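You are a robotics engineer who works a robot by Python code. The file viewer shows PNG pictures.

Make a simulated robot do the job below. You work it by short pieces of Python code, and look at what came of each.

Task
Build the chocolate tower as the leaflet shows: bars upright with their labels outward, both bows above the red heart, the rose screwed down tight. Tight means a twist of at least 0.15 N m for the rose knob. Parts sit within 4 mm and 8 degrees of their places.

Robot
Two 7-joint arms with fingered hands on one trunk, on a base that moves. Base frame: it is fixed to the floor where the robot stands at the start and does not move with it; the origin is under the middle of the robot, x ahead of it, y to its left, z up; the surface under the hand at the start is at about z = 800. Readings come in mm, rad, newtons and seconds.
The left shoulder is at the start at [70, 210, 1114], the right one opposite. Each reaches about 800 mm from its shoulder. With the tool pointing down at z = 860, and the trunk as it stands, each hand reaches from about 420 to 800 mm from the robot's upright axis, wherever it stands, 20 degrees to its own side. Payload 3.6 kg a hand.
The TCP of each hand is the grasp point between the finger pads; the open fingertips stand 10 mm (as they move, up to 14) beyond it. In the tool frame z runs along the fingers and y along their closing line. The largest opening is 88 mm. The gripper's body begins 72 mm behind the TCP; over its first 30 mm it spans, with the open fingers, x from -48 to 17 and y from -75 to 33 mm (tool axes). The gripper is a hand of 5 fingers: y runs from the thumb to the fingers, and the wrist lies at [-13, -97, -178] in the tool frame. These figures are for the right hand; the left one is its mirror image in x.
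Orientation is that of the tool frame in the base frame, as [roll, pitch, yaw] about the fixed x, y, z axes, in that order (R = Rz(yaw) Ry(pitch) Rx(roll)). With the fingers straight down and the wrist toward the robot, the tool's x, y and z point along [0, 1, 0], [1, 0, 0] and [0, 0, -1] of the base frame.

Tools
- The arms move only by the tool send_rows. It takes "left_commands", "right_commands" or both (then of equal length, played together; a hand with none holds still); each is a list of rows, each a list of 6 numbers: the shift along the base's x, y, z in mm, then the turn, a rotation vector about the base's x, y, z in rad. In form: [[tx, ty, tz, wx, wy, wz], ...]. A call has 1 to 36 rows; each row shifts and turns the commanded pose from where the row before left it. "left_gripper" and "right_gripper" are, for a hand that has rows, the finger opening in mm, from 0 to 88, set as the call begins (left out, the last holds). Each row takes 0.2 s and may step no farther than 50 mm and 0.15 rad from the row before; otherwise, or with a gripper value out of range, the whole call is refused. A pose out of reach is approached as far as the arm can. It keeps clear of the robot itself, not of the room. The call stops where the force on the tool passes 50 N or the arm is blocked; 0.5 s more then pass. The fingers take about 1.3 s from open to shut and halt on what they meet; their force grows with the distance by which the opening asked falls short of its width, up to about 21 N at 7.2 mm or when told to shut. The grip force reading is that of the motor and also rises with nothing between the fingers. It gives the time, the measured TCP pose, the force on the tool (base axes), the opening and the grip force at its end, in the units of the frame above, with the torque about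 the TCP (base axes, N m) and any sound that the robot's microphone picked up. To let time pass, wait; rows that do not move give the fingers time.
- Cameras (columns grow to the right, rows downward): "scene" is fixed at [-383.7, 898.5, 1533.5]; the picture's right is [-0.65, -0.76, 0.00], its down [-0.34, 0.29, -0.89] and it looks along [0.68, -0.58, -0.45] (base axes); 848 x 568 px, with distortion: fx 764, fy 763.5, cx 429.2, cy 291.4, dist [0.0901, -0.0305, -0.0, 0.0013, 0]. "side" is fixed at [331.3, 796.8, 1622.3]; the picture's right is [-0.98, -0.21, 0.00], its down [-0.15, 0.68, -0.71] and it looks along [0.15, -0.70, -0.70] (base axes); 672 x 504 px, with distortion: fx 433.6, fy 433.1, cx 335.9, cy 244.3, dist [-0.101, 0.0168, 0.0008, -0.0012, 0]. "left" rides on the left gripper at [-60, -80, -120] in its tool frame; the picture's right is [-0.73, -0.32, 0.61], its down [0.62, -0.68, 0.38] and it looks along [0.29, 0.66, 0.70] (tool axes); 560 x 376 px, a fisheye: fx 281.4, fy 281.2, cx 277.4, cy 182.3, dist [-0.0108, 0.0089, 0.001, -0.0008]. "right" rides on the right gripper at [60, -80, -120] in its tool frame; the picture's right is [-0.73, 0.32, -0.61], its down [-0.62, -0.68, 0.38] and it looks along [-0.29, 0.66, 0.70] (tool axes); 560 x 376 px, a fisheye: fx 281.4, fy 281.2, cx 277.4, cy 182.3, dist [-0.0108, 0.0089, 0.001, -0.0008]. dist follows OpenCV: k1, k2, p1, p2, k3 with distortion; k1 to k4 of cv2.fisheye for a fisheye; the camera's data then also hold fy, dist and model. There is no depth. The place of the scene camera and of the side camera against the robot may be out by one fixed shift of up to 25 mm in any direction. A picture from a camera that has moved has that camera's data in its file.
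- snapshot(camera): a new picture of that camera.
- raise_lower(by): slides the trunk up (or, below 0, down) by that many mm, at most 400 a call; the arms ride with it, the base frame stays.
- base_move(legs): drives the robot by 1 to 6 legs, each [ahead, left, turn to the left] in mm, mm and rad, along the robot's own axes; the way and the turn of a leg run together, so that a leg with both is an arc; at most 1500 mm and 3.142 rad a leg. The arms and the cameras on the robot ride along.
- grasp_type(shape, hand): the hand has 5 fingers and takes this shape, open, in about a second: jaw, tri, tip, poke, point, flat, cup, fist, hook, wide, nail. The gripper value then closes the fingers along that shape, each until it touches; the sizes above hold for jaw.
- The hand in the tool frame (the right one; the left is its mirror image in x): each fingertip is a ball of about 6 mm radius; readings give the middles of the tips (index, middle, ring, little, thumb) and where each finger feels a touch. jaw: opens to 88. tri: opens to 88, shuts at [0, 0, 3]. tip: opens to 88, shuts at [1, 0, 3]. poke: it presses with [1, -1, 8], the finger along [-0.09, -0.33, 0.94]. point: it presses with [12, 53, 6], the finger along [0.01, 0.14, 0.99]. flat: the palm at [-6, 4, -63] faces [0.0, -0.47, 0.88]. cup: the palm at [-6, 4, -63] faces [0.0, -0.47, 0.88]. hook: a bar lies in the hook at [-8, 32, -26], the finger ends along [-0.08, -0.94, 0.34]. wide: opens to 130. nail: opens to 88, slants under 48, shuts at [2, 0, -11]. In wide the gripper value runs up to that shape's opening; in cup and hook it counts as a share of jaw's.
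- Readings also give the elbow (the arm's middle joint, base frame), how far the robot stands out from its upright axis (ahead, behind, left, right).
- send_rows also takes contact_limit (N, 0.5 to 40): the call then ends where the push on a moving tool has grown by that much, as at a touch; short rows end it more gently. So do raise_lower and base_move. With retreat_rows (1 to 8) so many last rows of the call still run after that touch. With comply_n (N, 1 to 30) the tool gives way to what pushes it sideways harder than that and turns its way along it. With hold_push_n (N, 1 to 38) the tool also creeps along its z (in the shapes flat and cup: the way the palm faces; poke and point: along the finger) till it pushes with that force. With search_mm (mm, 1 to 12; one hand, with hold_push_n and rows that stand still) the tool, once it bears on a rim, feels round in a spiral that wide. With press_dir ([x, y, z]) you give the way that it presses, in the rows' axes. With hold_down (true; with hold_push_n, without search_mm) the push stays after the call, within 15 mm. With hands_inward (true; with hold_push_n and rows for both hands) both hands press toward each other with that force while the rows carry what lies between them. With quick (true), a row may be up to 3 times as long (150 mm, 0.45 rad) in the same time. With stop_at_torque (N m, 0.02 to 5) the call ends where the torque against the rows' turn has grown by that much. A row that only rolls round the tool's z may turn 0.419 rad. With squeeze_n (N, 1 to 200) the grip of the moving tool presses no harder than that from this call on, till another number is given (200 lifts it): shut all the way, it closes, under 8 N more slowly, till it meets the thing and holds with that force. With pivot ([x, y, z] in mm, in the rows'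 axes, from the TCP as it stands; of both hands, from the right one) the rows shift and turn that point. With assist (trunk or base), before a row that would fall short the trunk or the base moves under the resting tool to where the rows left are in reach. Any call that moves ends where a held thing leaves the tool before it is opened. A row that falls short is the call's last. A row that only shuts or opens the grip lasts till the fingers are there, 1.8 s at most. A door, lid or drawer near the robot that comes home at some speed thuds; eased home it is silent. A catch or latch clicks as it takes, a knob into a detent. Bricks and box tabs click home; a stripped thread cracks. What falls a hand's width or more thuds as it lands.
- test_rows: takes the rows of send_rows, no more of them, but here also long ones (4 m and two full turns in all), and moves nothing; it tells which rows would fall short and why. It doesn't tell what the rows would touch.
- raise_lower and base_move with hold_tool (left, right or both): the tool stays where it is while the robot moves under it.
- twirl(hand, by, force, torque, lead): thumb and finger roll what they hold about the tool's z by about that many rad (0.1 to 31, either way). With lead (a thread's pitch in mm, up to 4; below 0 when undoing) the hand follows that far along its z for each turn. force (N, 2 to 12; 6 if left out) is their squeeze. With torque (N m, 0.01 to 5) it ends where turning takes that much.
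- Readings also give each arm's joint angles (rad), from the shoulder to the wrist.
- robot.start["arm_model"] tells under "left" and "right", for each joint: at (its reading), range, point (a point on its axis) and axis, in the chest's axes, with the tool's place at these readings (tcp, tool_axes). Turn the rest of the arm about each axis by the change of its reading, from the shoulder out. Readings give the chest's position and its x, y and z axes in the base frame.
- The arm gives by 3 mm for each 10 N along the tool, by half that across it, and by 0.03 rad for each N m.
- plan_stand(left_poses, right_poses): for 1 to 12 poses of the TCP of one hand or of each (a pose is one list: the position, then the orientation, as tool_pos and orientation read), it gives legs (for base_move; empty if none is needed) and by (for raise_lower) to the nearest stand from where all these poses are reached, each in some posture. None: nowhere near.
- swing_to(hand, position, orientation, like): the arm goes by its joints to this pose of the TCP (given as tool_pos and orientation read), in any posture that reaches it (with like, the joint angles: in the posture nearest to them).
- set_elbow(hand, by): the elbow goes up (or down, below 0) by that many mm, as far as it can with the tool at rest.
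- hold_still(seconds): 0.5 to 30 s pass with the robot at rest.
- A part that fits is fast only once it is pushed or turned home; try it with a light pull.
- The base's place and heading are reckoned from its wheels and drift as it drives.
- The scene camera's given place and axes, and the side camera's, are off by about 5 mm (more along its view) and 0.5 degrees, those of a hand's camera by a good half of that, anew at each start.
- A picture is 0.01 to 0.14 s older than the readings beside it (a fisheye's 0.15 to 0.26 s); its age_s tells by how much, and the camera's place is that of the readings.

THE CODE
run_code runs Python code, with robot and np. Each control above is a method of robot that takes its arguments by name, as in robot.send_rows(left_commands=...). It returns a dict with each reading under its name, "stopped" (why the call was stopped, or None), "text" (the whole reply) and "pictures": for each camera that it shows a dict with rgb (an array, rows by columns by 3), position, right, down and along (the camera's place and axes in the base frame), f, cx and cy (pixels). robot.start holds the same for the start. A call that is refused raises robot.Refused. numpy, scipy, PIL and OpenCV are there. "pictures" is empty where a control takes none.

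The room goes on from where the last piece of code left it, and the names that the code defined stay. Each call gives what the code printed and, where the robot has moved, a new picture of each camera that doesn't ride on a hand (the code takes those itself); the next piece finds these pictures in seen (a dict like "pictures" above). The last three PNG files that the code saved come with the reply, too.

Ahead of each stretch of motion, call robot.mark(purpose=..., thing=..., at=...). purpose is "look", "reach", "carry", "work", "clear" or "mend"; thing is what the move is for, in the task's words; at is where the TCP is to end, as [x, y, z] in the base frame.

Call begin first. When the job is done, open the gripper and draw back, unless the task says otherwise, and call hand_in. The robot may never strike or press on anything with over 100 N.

Request:
begin()

```text
The code runs in /workdir/runs/start0.
clock: 0.0
left_tool_pos: [504.5, 265.9, 1059.8]
left_orientation: [-3.139, -0.001, 1.571]
left_wrist_force: [-0.4, -0.1, 0.3]
left_moment: [0.02, 0.01, 0.06]
left_gripper_width: 87.8
left_gripper_force: 0.0
left_shape: jaw
left_fingertips: [[-4.9, 49.1, 1.7], [9.0, 50.3, 3.2], [22.6, 49.9, 0.2], [36.2, 48.1, -16.2], [0.1, -50.6, 1.0]]
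left_joint angles: [1.855, 1.171, -1.485, 2.037, 1.332, -1.412, 0.878]
left_elbow: [211.2, 480.5, 1158.9]
right_tool_pos: [514.9, -240.2, 1092.9]
right_orientation: [-3.139, 0.0, 1.572]
right_wrist_force: [-0.6, -1.1, 0.2]
right_moment: [0.02, 0.04, -0.02]
right_gripper_width: 87.6
right_gripper_force: 0.1
right_shape: jaw
right_fingertips: [[4.8, 49.4, 1.6], [-9.2, 50.2, 3.5], [-22.8, 49.5, -0.8], [-35.9, 48.5, -16.2], [-0.6, -50.3, 1.5]]
right_joint angles: [2.049, 1.054, -1.63, 1.958, -1.726, 1.412, -2.225]
right_elbow: [228.6, -462.0, 1193.9]
trunk travel left (down, up): [-650.0, 290.0]
robot x, y, heading: [-3.5, 1.7, 0.003]
stands out: [579.0, 267.0, 549.0, 529.0]
chest position: [2.8, -0.0, 1114.6]
chest axes: [[1.0, 0.0, -0.0025], [0.0, 1.0, -0.0001], [0.0025, 0.0001, 1.0]]
at 0 s; pictures: scene, side
```

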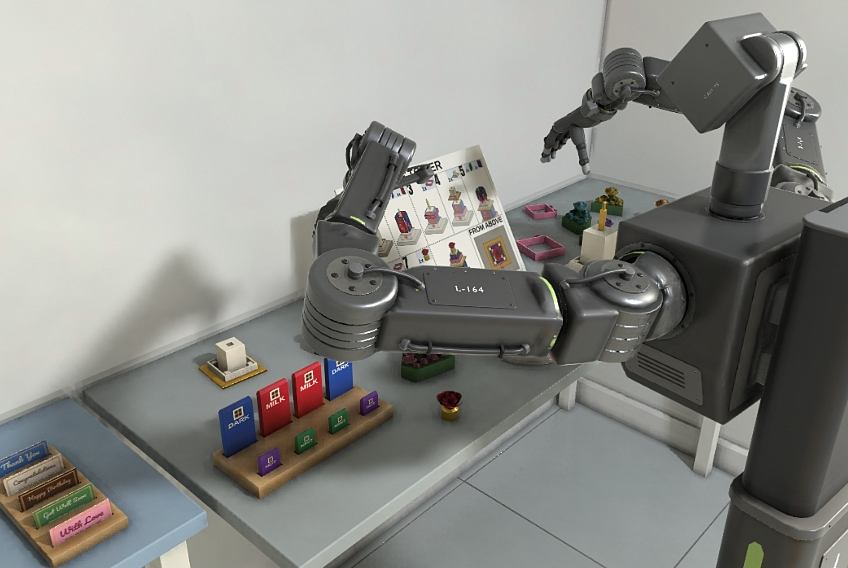

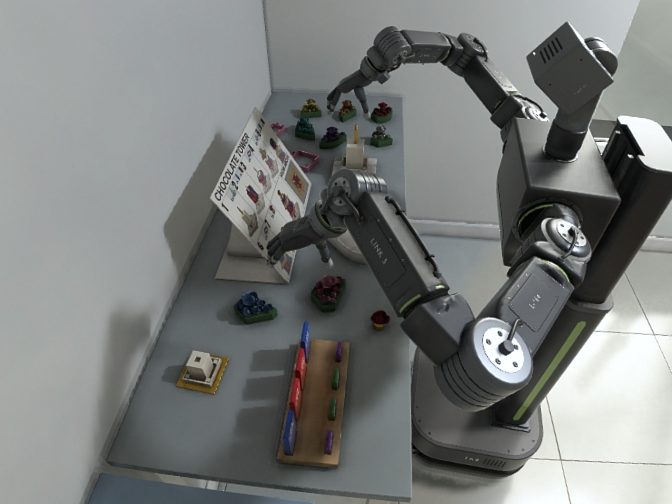

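```python
from PIL import Image
import cv2, json
print(robot.start.keys())
print(robot.start['arm_model'])
P={}
for c in ['left','right','scene','side']:
    r=robot.snapshot(camera=c)
    p=r['pictures'][c]; P[c]=p
    print(c,{k:v for k,v in p.items() if k!='rgb'})
def save(p,name,s=2,box=None):
    a=p['rgb'] if isinstance(p,dict) else p
    im=Image.fromarray(np.asarray(a).astype(np.uint8))
    if box: im=im.crop(box)
    im=im.resize((int(im.width*s),int(im.height*s)),Image.LANCZOS); im.save(name)
save(P['left'],'l.png',2.5);save(P['right'],'r.png',2.5);save(P['scene'],'s.png',4,(330,120,690,320))
```

```text
dict_keys(['stopped', 'text', 'clock', 'left_tool_pos', 'left_orientation', 'left_wrist_force', 'left_moment', 'left_gripper_width', 'left_gripper_force', 'left_shape', 'left_fingertips', 'left_joint angles', 'left_elbow', 'right_tool_pos', 'right_orientation', 'right_wrist_force', 'right_moment', 'right_gripper_width', 'right_gripper_force', 'right_shape', 'right_fingertips', 'right_joint angles', 'right_elbow', 'trunk travel left (down, up)', 'robot x, y, heading', 'stands out', 'chest position', 'chest axes', 'pictures', 'arm_model'])
{'left': {'at': [1.85459, 1.17129, -1.48528, 2.0368, 1.33116, -1.41197, 0.8786], 'range': [[-1.15192, 2.96706], [-0.40143, 2.56563], [-2.56563, 2.56563], [0.03491, 2.51327], [-2.86234, 2.86234], [-1.41372, 1.41372], [-3.00197, 3.00197]], 'point': [[67.2, 142.2, 0.3], [67.2, 210.2, 0.3], [101.6, 295.0, 10.5], [206.6, 481.5, 44.0], [283.2, 429.5, 75.1], [401.5, 279.0, 125.7], [434.8, 279.0, 81.9]], 'axis': [[0.0, -1.0, -0.0001], [-0.2824, -0.0001, 0.9593], [-0.3732, -0.9212, -0.11], [0.3568, -0.0331, -0.9336], [-0.5974, 0.7602, -0.2553], [-0.613, -0.6382, -0.4658], [-0.605, -0.0001, 0.7962]], 'slides': [False, False, False, False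, False, False, False], 'tcp': [499.1, 266.4, -51.8], 'tool_axes': [[0.0001, 1.0, 0.0001], [1.0, -0.0001, 0.004], [0.004, 0.0001, -1.0]]}, 'right': {'at': [2.04884, 1.05488, -1.62961, 1.95774, -1.727, 1.41232, -2.22442], 'range': [[-1.15192, 2.96706], [-0.40143, 2.56563], [-2.56563, 2.56563], [0.03491, 2.51327], [-2.86234, 2.86234], [-1.41372, 1.41372], [-3.00197, 3.00197]], 'point': [[67.2, -142.5, 0.3], [67.2, -210.4, 0.3], [107.5, -290.5, 21.3], [224.6, -462.9, 80.4], [298.6, -407.9, 112.5], [412.1, -252.6, 159.5], [445.4, -252.6, 115.7]], 'axis': [[0.0, -1.0, -0.0001], [0.4622, 0.0001, -0.8868], [0.4374, -0.8699, 0.2279], [-0.4161, 0.0289, 0.9088], [0.5732, 0.7842, 0.2375], [-0.6326, 0.6078, -0.4801], [0.6048, 0.0005, -0.7964]], 'slides': [False, False, False, False, False, False, False], 'tcp': [509.6, -239.9, -17.9], 'tool_axes': [[-0.0006, 1.0, 0.0001], [1.0, 0.0006, 0.0038], [0.0038, 0.0001, -1.0]]}}
left {'position': array([ 425. ,  207.1, 1180.6]), 'right': array([-0.3243, -0.7259, -0.6065]), 'down': array([-0.6808,  0.6243, -0.3831]), 'along': array([ 0.6567,  0.2887, -0.6967]), 'f': 281.4, 'cx': 277.4, 'cy': 182.3, 'fy': 281.2, 'dist': array([-0.0108,  0.0089,  0.001 , -0.0008]), 'model': 'fisheye', 'age_s': 0.164}
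right {'position': array([ 436.4, -180.5, 1214.3]), 'right': array([ 0.3245, -0.7265,  0.6056]), 'down': array([-0.6806, -0.624 , -0.3838]), 'along': array([ 0.6568, -0.2877, -0.6971]), 'f': 281.4, 'cx': 277.4, 'cy': 182.3, 'fy': 281.2, 'dist': array([-0.0108,  0.0089,  0.001 , -0.0008]), 'model': 'fisheye', 'age_s': 0.214}
scene {'position': array([-383.7,  898.5, 1533.5]), 'right': array([-0.6546, -0.756 ,  0.    ]), 'down': array([-0.3392,  0.2937, -0.8937]), 'along': array([ 0.6756, -0.585 , -0.4487]), 'f': 764.0, 'cx': 429.2, 'cy': 291.4, 'fy': 763.5, 'dist': array([ 0.0901, -0.0305, -0.    ,  0.0013,  0.    ]), 'model': 'radial', 'age_s': 0.021}
side {'position': array([ 331.3,  796.8, 1622.3]), 'right': array([-0.9782, -0.2079,  0.    ]), 'down': array([-0.1455,  0.6848, -0.7141]), 'along': array([ 0.1484, -0.6985, -0.7001]), 'f': 433.6, 'cx': 335.9, 'cy': 244.3, 'fy': 433.1, 'dist': array([-0.101 ,  0.0168,  0.0008, -0.0012,  0.    ]), 'model': 'radial', 'age_s': 0.024}
at 0 s; pictures: l.png, r.png, s.png
```

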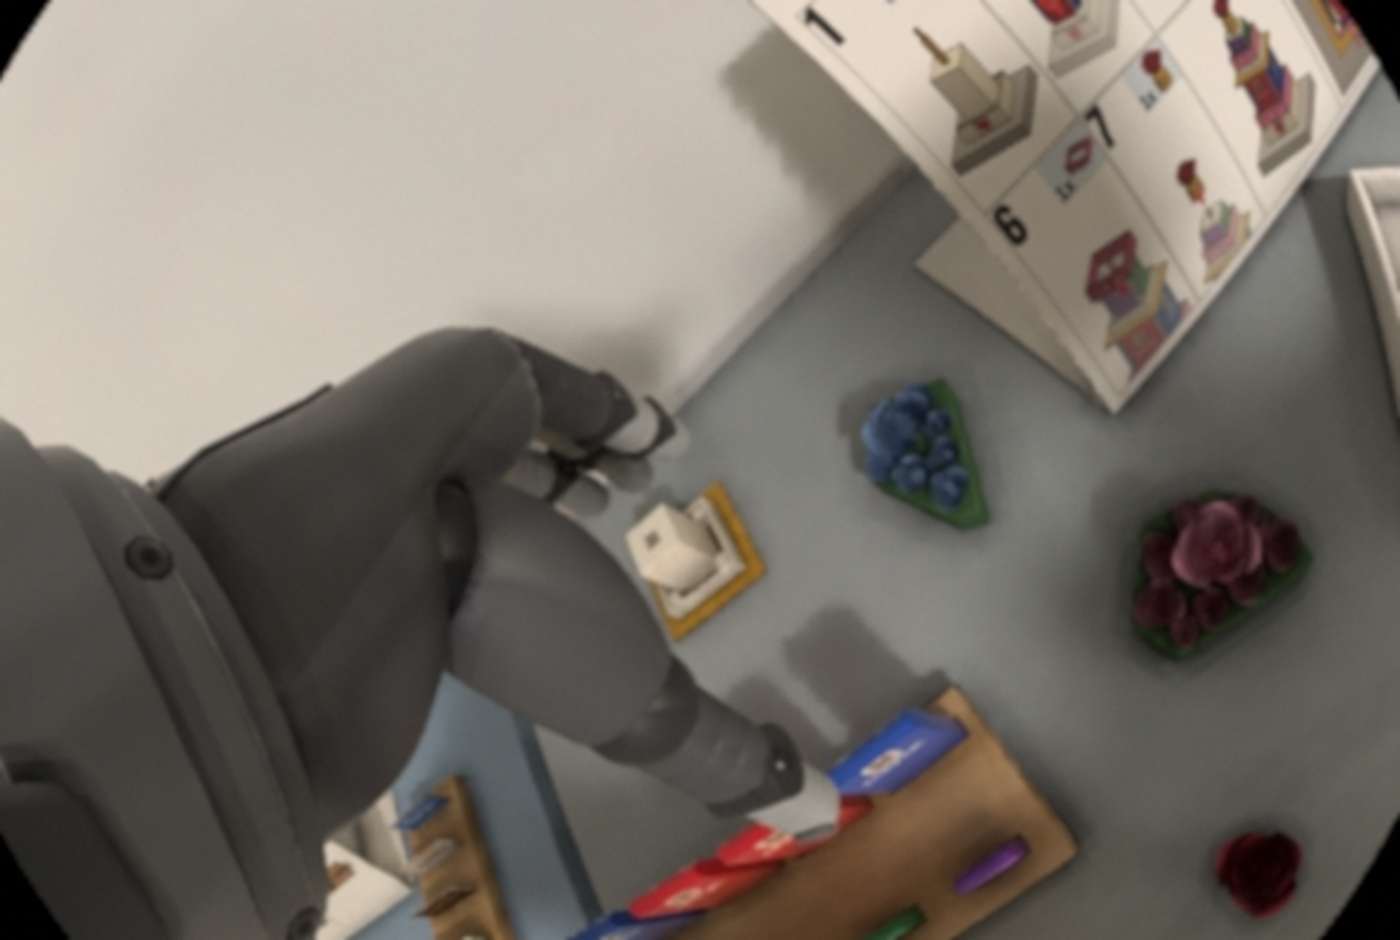

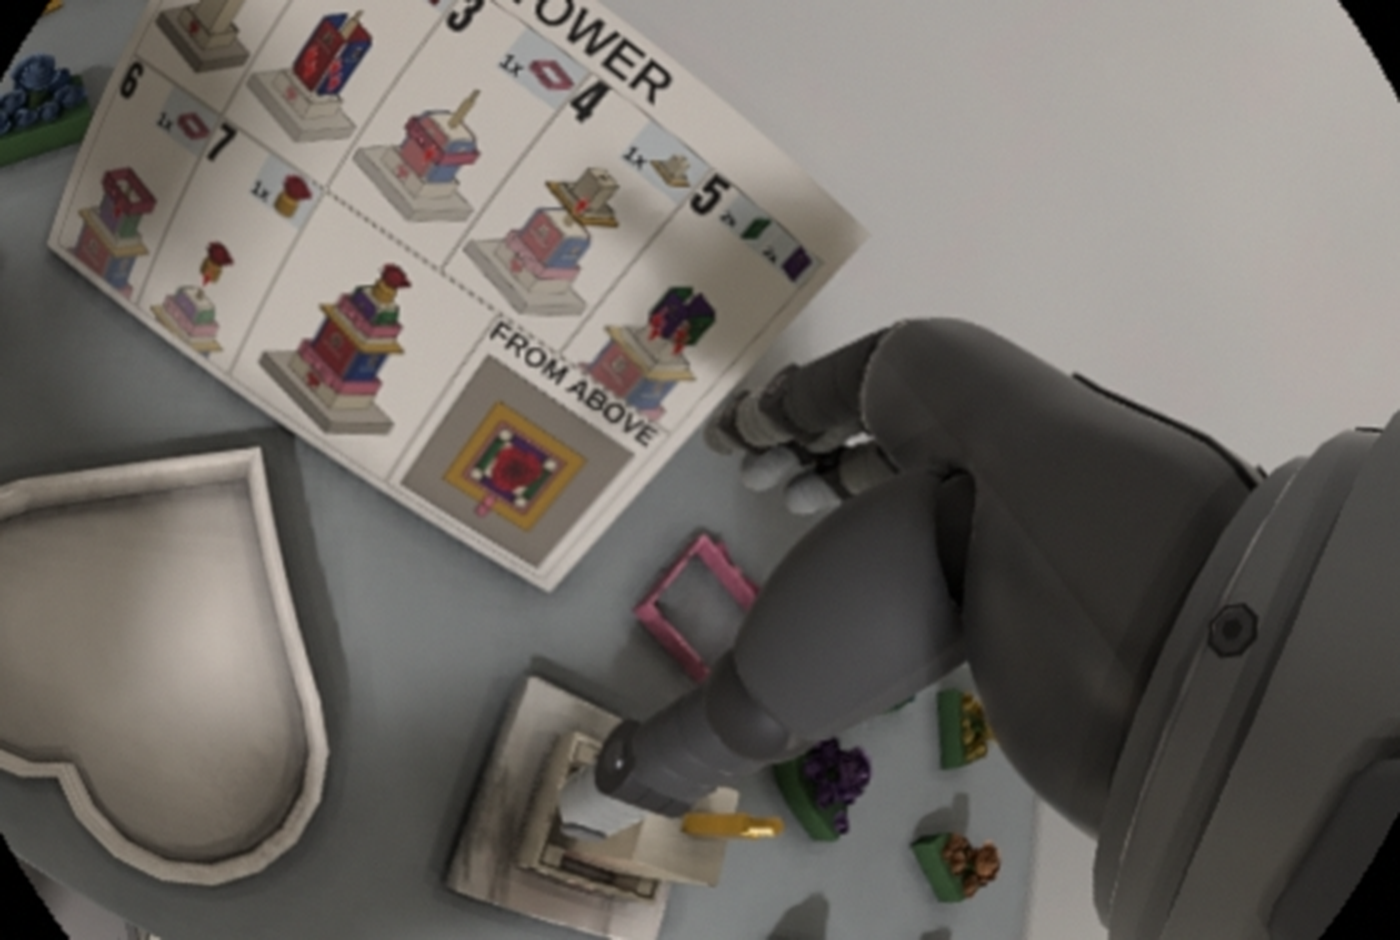

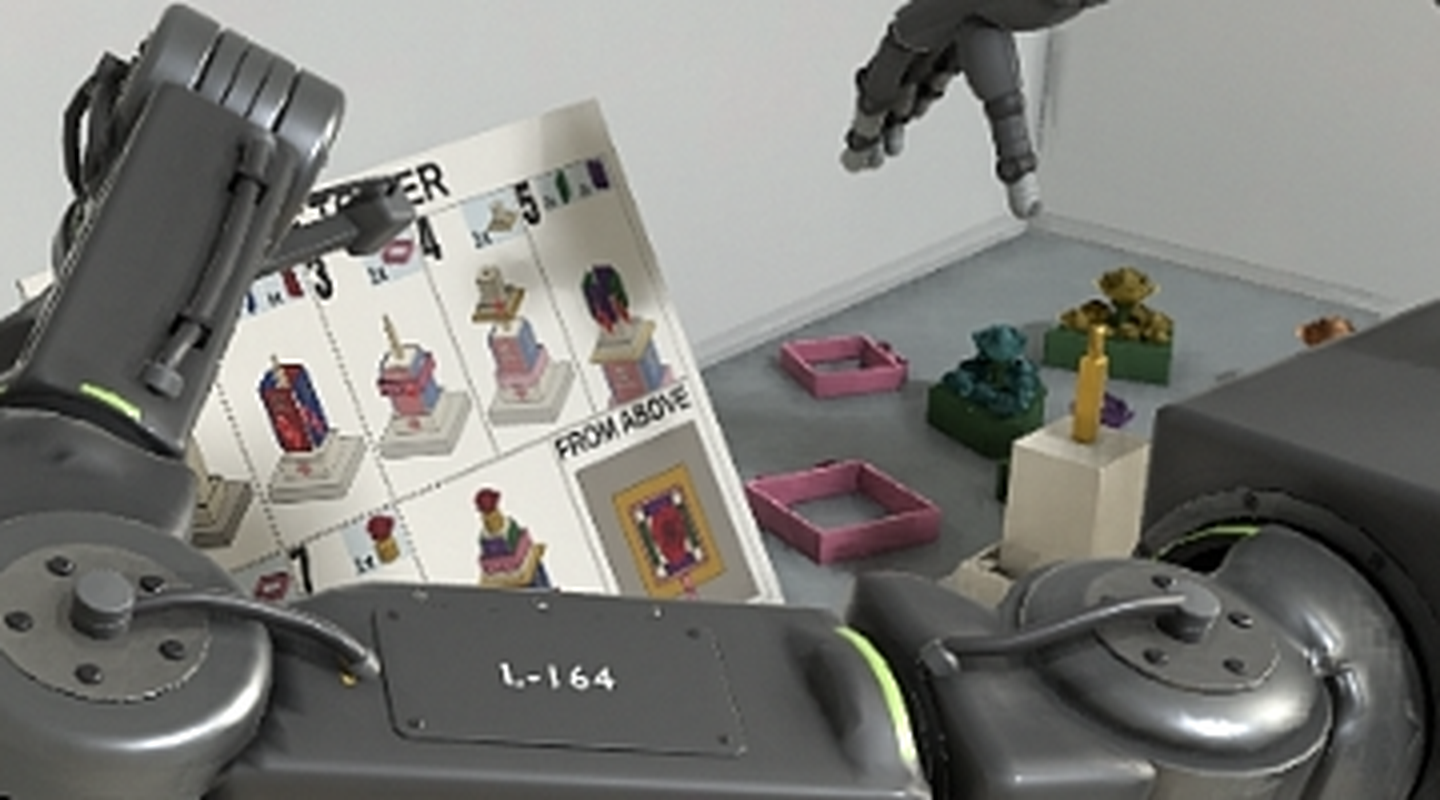

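```python
from scipy.spatial.transform import Rotation as Rot
from scipy.optimize import least_squares
def Kof(p): return np.array([[p['f'],0,p['cx']],[0,p['fy'],p['cy']],[0,0,1.]])
def Rc(p):
    R=np.array([p['right'],p['down'],p['along']],float)
    u,s,vt=np.linalg.svd(R); return u@vt
def proj(p,X):
    X=np.asarray(X,float); sh=X.shape; X=X.reshape(-1,3)
    c=(X-p['position'])@Rc(p).T
    d=np.asarray(p['dist'],float)
    if p['model']=='fisheye':
        r=np.hypot(c[:,0],c[:,1]); th=np.arctan2(r,c[:,2])
        td=th*(1+d[0]*th**2+d[1]*th**4+d[2]*th**6+d[3]*th**8)
        s=td/np.maximum(r,1e-9); x=c[:,0]*s;y=c[:,1]*s
    else:
        a=c[:,0]/c[:,2];b=c[:,1]/c[:,2];r2=a*a+b*b
        k=1+d[0]*r2+d[1]*r2**2+d[4]*r2**3
        x=a*k+2*d[2]*a*b+d[3]*(r2+2*a*a); y=b*k+d[2]*(r2+2*b*b)+2*d[3]*a*b
    return np.stack([p['f']*x+p['cx'],p['fy']*y+p['cy']],-1).reshape(sh[:-1]+(2,))
def ray(p,uv):
    uv=np.asarray(uv,float).reshape(-1,1,2)
    d=np.asarray(p['dist'],float)
    if p['model']=='fisheye':
        x=(uv[:,0,0]-p['cx'])/p['f'];y=(uv[:,0,1]-p['cy'])/p['fy'];td=np.hypot(x,y);th=td.copy()
        for i in range(20): th=td/(1+d[0]*th**2+d[1]*th**4+d[2]*th**6+d[3]*th**8)
        s=np.sin(th)/np.maximum(td,1e-9); c=np.stack([x*s,y*s,np.cos(th)],-1)
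    else:
        n=cv2.undistortPoints(uv,Kof(p),d).reshape(-1,2); c=np.c_[n,np.ones(len(n))]
    v=c@Rc(p); v/=np.linalg.norm(v,axis=1,keepdims=True)
    return v[0] if len(v)==1 else v
def onz(p,uv,z):
    v=ray(p,uv); t=(z-p['position'][2])/v[...,2]
    return p['position']+(t[...,None]*v if v.ndim>1 else t*v)
def tri(obs):
    A=np.zeros((3,3));b=np.zeros(3)
    for p,uv in obs:
        v=ray(p,uv);M=np.eye(3)-np.outer(v,v);A+=M;b+=M@p['position']
    X=np.linalg.solve(A,b)
    return X,[np.round(proj(p,X)-uv,1) for p,uv in obs]
def plane_view(p,o,ex,ey,w,h,s):
    # o top-left 3D, ex, ey unit axes, w,h in mm, s px/mm
    u,v=np.meshgrid(np.arange(int(w*s))/s,np.arange(int(h*s))/s)
    X=np.asarray(o,float)+u[...,None]*np.asarray(ex,float)+v[...,None]*np.asarray(ey,float)
    m=proj(p,X).astype(np.float32)
    return cv2.remap(np.asarray(p['rgb']).astype(np.uint8),m[...,0],m[...,1],cv2.INTER_CUBIC)
def crop(p,box,s,name=None,grid=10,gain=1.0,pts=None,lines=None):
    x0,y0,x1,y1=box
    a=np.asarray(p['rgb']).astype(np.uint8)
    W,H=int((x1-x0)*s),int((y1-y0)*s)
    u,v=np.meshgrid(np.arange(W)/s+x0,np.arange(H)/s+y0)
    im=cv2.remap(a,u.astype(np.float32),v.astype(np.float32),cv2.INTER_CUBIC)
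    im=np.clip(im.astype(float)*gain,0,255).astype(np.uint8).copy()
    if grid:
        for x in range(int(np.ceil(x0/grid))*grid,int(x1),grid):
            X=int((x-x0)*s); cv2.line(im,(X,0),(X,8),(255,255,0),1); cv2.putText(im,str(x),(X-10,20),0,0.38,(255,255,0),1)
        for y in range(int(np.ceil(y0/grid))*grid,int(y1),grid):
            Y=int((y-y0)*s); cv2.line(im,(0,Y),(8,Y),(255,255,0),1); cv2.putText(im,str(y),(10,Y+4),0,0.38,(255,255,0),1)
    if pts is not None:
        for q in proj(p,np.asarray(pts,float).reshape(-1,3)):
            cv2.circle(im,(int(round((q[0]-x0)*s)),int(round((q[1]-y0)*s))),3,(0,255,0),1)
    if lines is not None:
        for L in lines:
            col=(0,255,0)
            if isinstance(L,tuple): L,col=L
            L=np.asarray(L,float)
            for a_,b_ in zip(L[:-1],L[1:]):
                q=proj(p,np.linspace(a_,b_,8)); q=((q-[x0,y0])*s*16).astype(np.int32)
                cv2.polylines(im,[q],False,col,1,cv2.LINE_AA,4)
    if name: Image.fromarray(im).save(name)
    return im
P0=dict(P)
crop(P['side'],(200,80,420,300),6,'a.png',20,1.2)
crop(P['side'],(160,260,420,480),5,'b.png',20,1.2)
crop(P['scene'],(180,320,500,510),4.5,'c.png',20,1.2)
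```

```text
at 0 s; pictures: a.png, b.png, c.png
```

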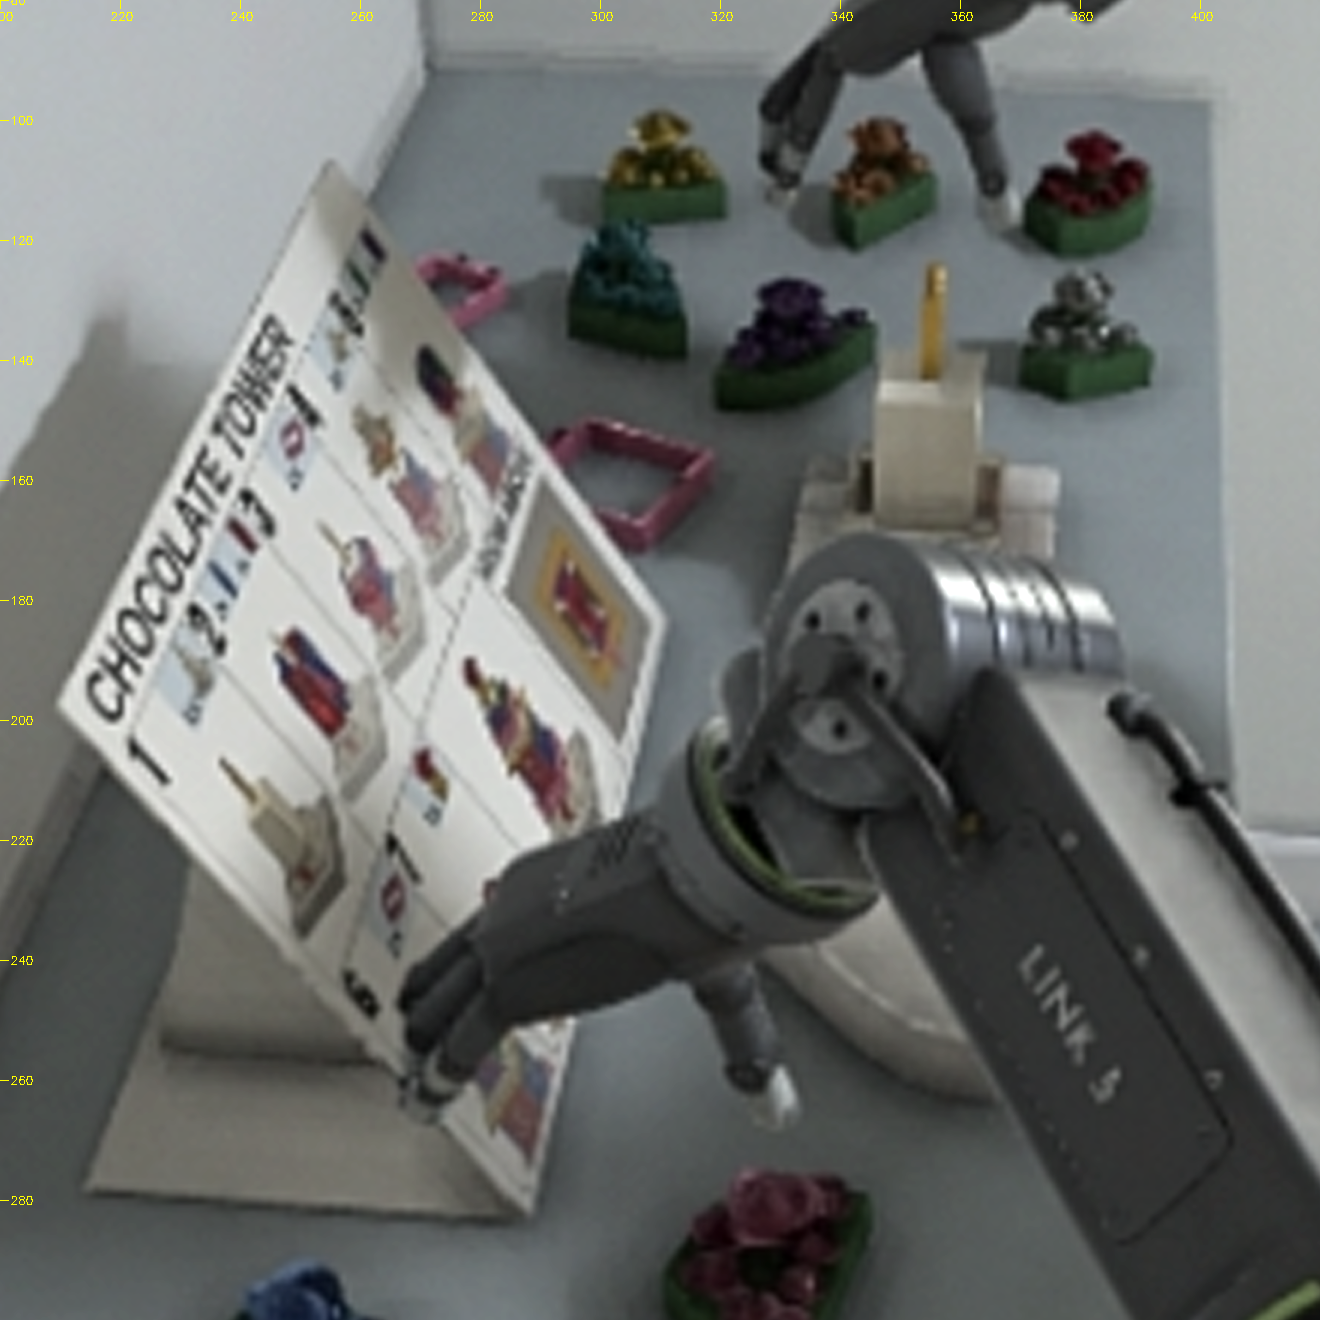

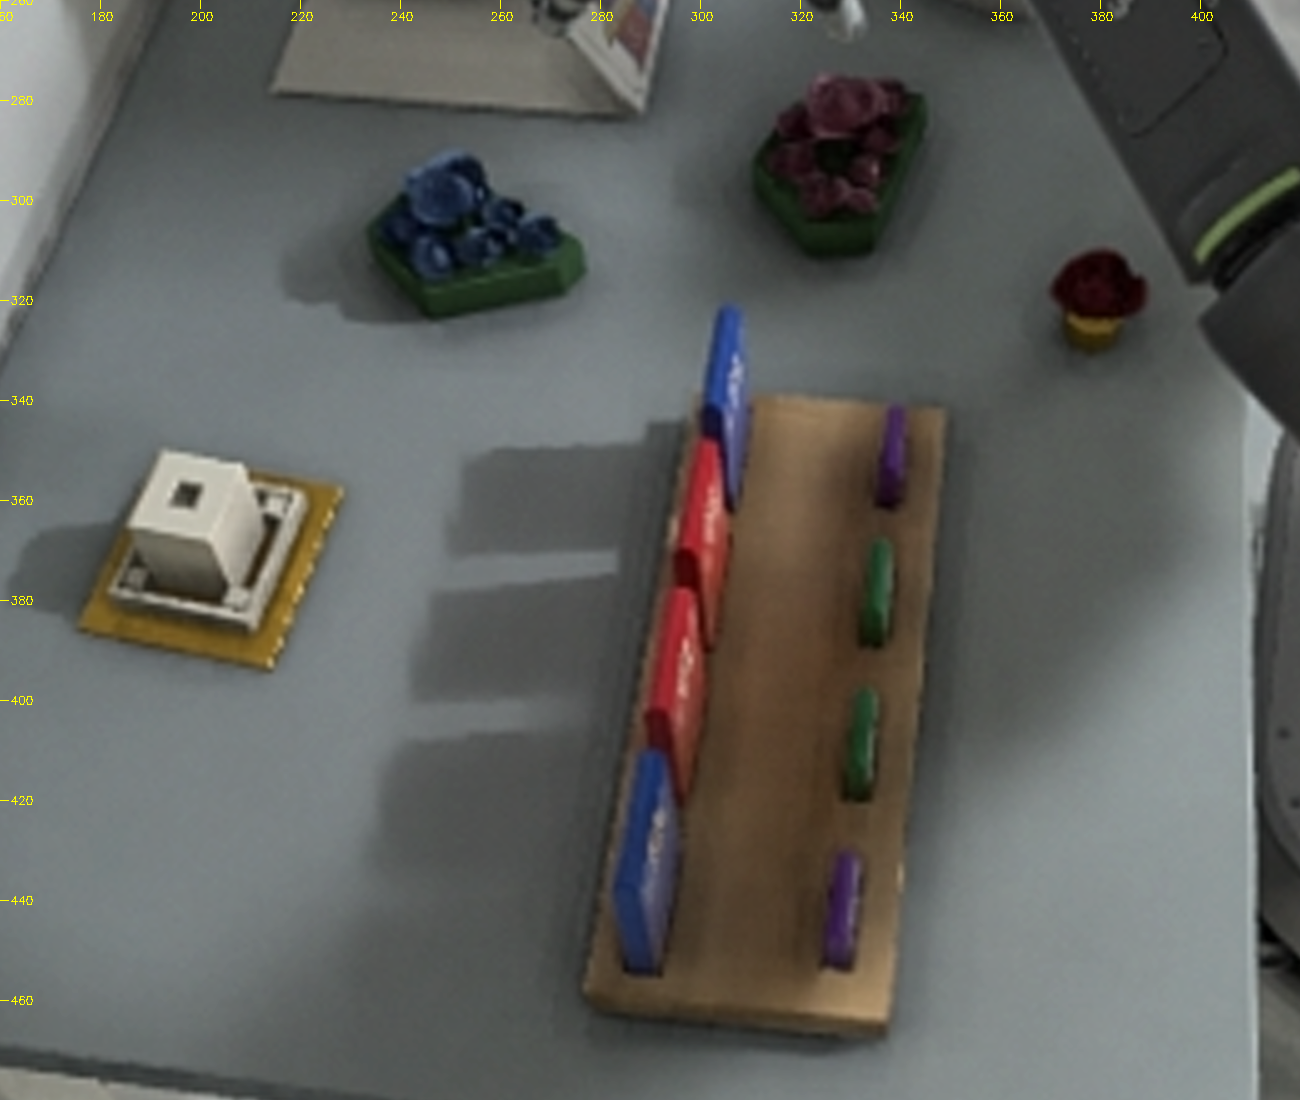

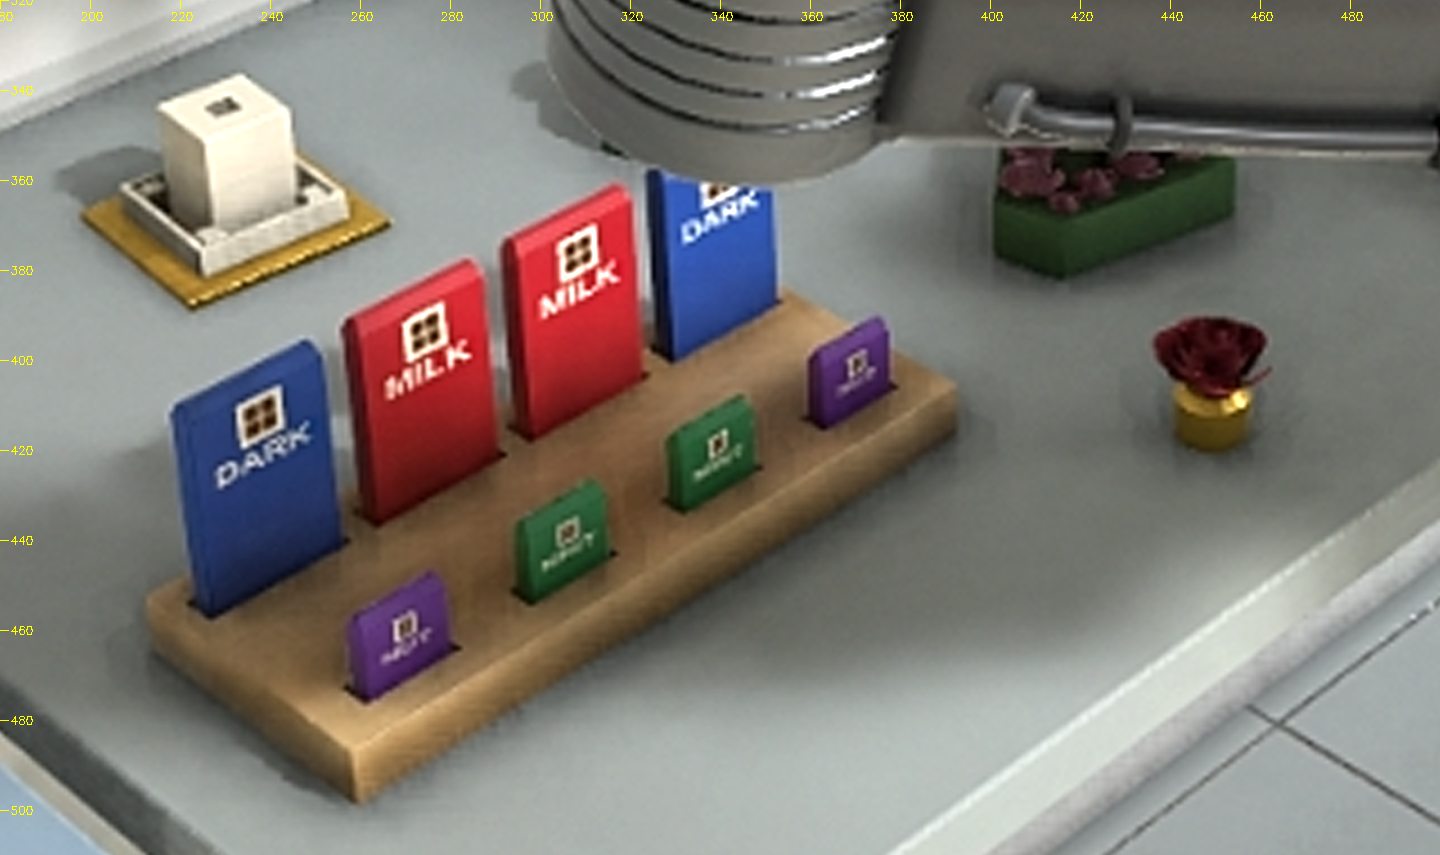

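```python
S,D,L,R_=P['scene'],P['side'],P['left'],P['right']
c1,e=tri([(D,(255.0,106.5)),(S,(479.5,145)),(R_,(869/2.5,235/2.5))]);print('top right',c1,e)
c2,e=tri([(D,(310.8,184)),(R_,(548/2.5,588/2.5))]);print('bot right',c2,e)
c3,e=tri([(D,(288.3,282.7)),(L,(1115/2.5,411/2.5)),(R_,(50/2.5,245/2.5))]);print('bot left',c3,e)
c4,e=tri([(D,(209.3,198)),(S,(335,190))]);print('top left',c4,e)
ex=(c2-c3);w=np.linalg.norm(ex);ex/=w; ey=(c2-c1);ey-=ex*(ey@ex);h=np.linalg.norm(ey);ey/=h
o=c3-ey*h
print(w,h,ex,ey)
Image.fromarray(plane_view(R_,o-ex*10-ey*10,ex,ey,w+20,h+20,3.6)).save('a.png')
Image.fromarray(plane_view(S,o-ex*10-ey*10,ex,ey,w+20,h+20,3.6)).save('b.png')
Image.fromarray(plane_view(L,o-ex*10-ey*10,ex,ey,w+20,h+20,3.6)).save('c.png')
```

```text
top right [ 798.63636381 -277.9529927  1057.34941626] [array([-1.3, -2.8]), array([1.8, 1.7]), array([-4. , -0.7])]
bot right [ 651.42174507 -301.68067086  781.18997609] [array([-1. , -0.7]), array([-1.6,  1.7])]
bot left [596.44872975 122.84775319 793.70339523] [array([ 0.2, -2.1]), array([-2.8,  3.3]), array([0.8, 1.4])]
top left [ 732.68796272  161.79509226 1070.95053335] [array([ 0.6, -1.7]), array([-1.4,  1.5])]
428.25576575402323 313.5890072185838 [ 0.12836492 -0.99129646 -0.0292195 ] [-0.47464668 -0.03553996 -0.87945861]
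at 0 s; pictures: a.png, b.png, c.png
```

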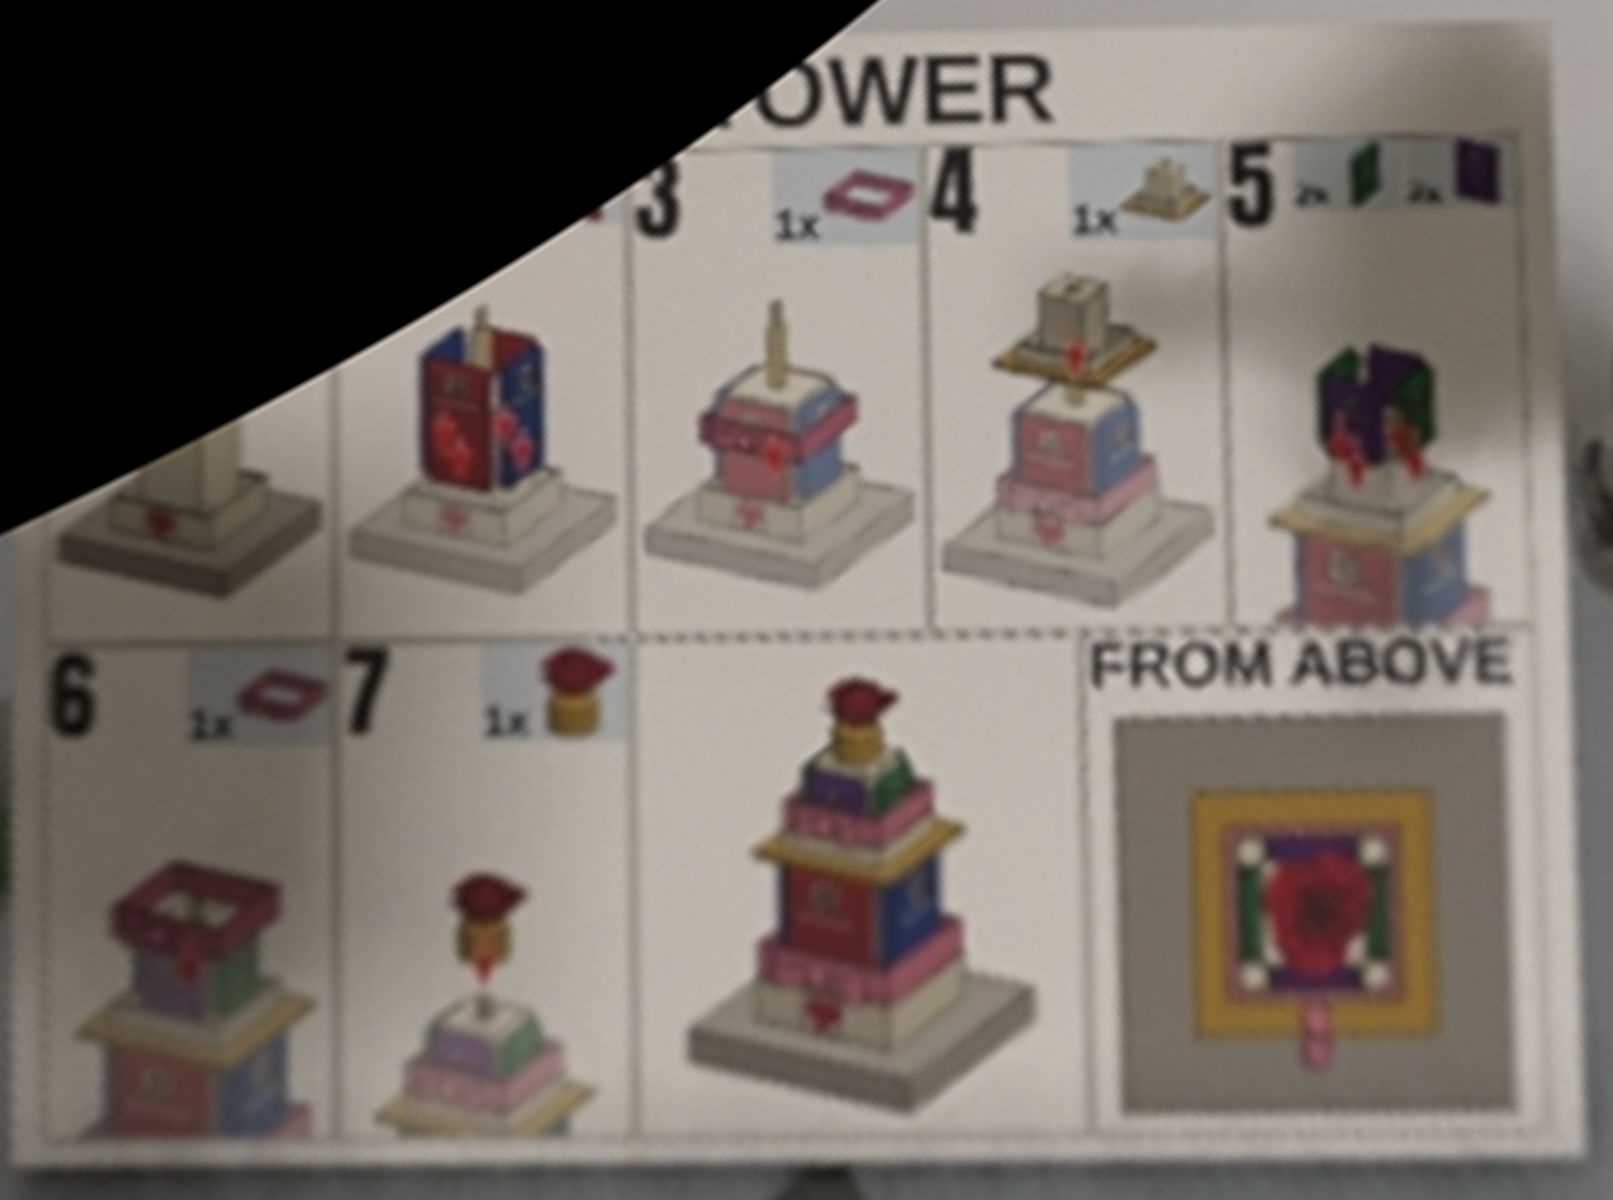

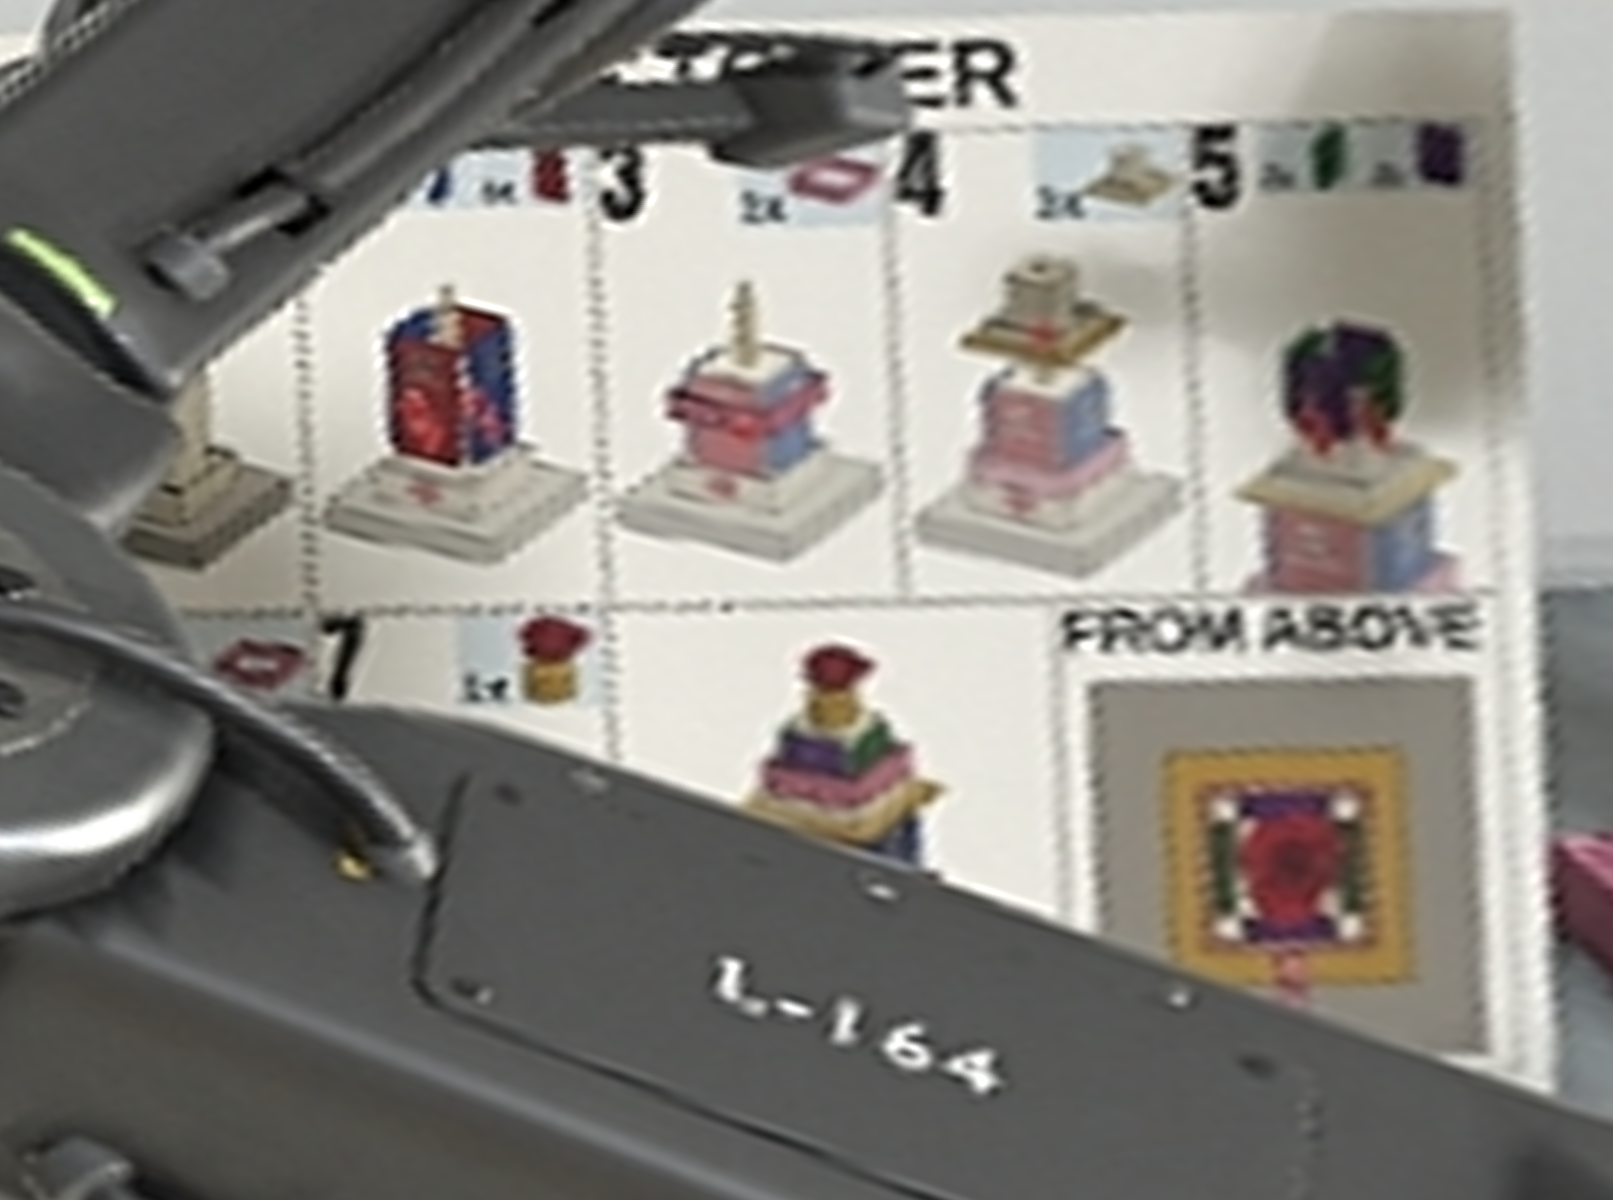

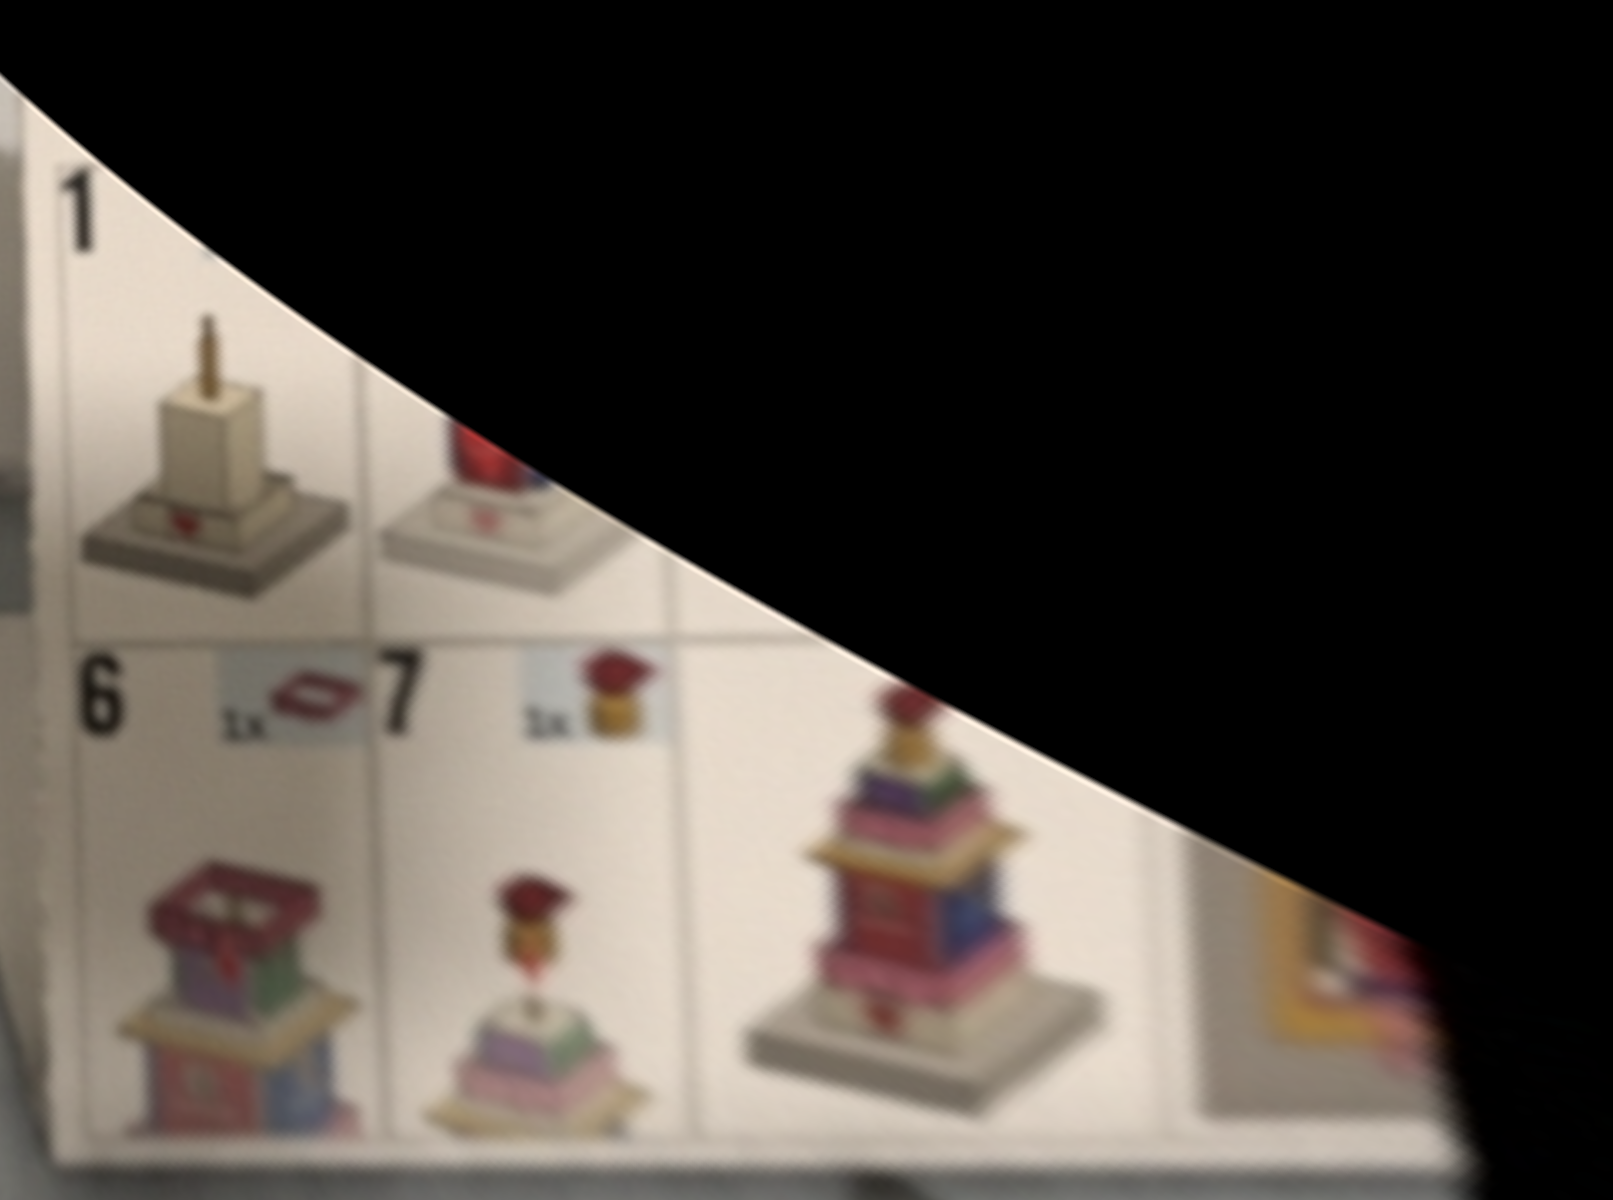

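```python
crop(R_,(160,240,340,376),8,'a.png',10,1.4)
crop(S,(500,170,680,290),8,'b.png',10,1.1)
Image.fromarray(np.hstack([plane_view(D,[950,750,800],[0,-1,0],[-1,0,0],1650,750,0.9)])).save('c.png')
```

```text
at 0 s; pictures: a.png, b.png, c.png
```

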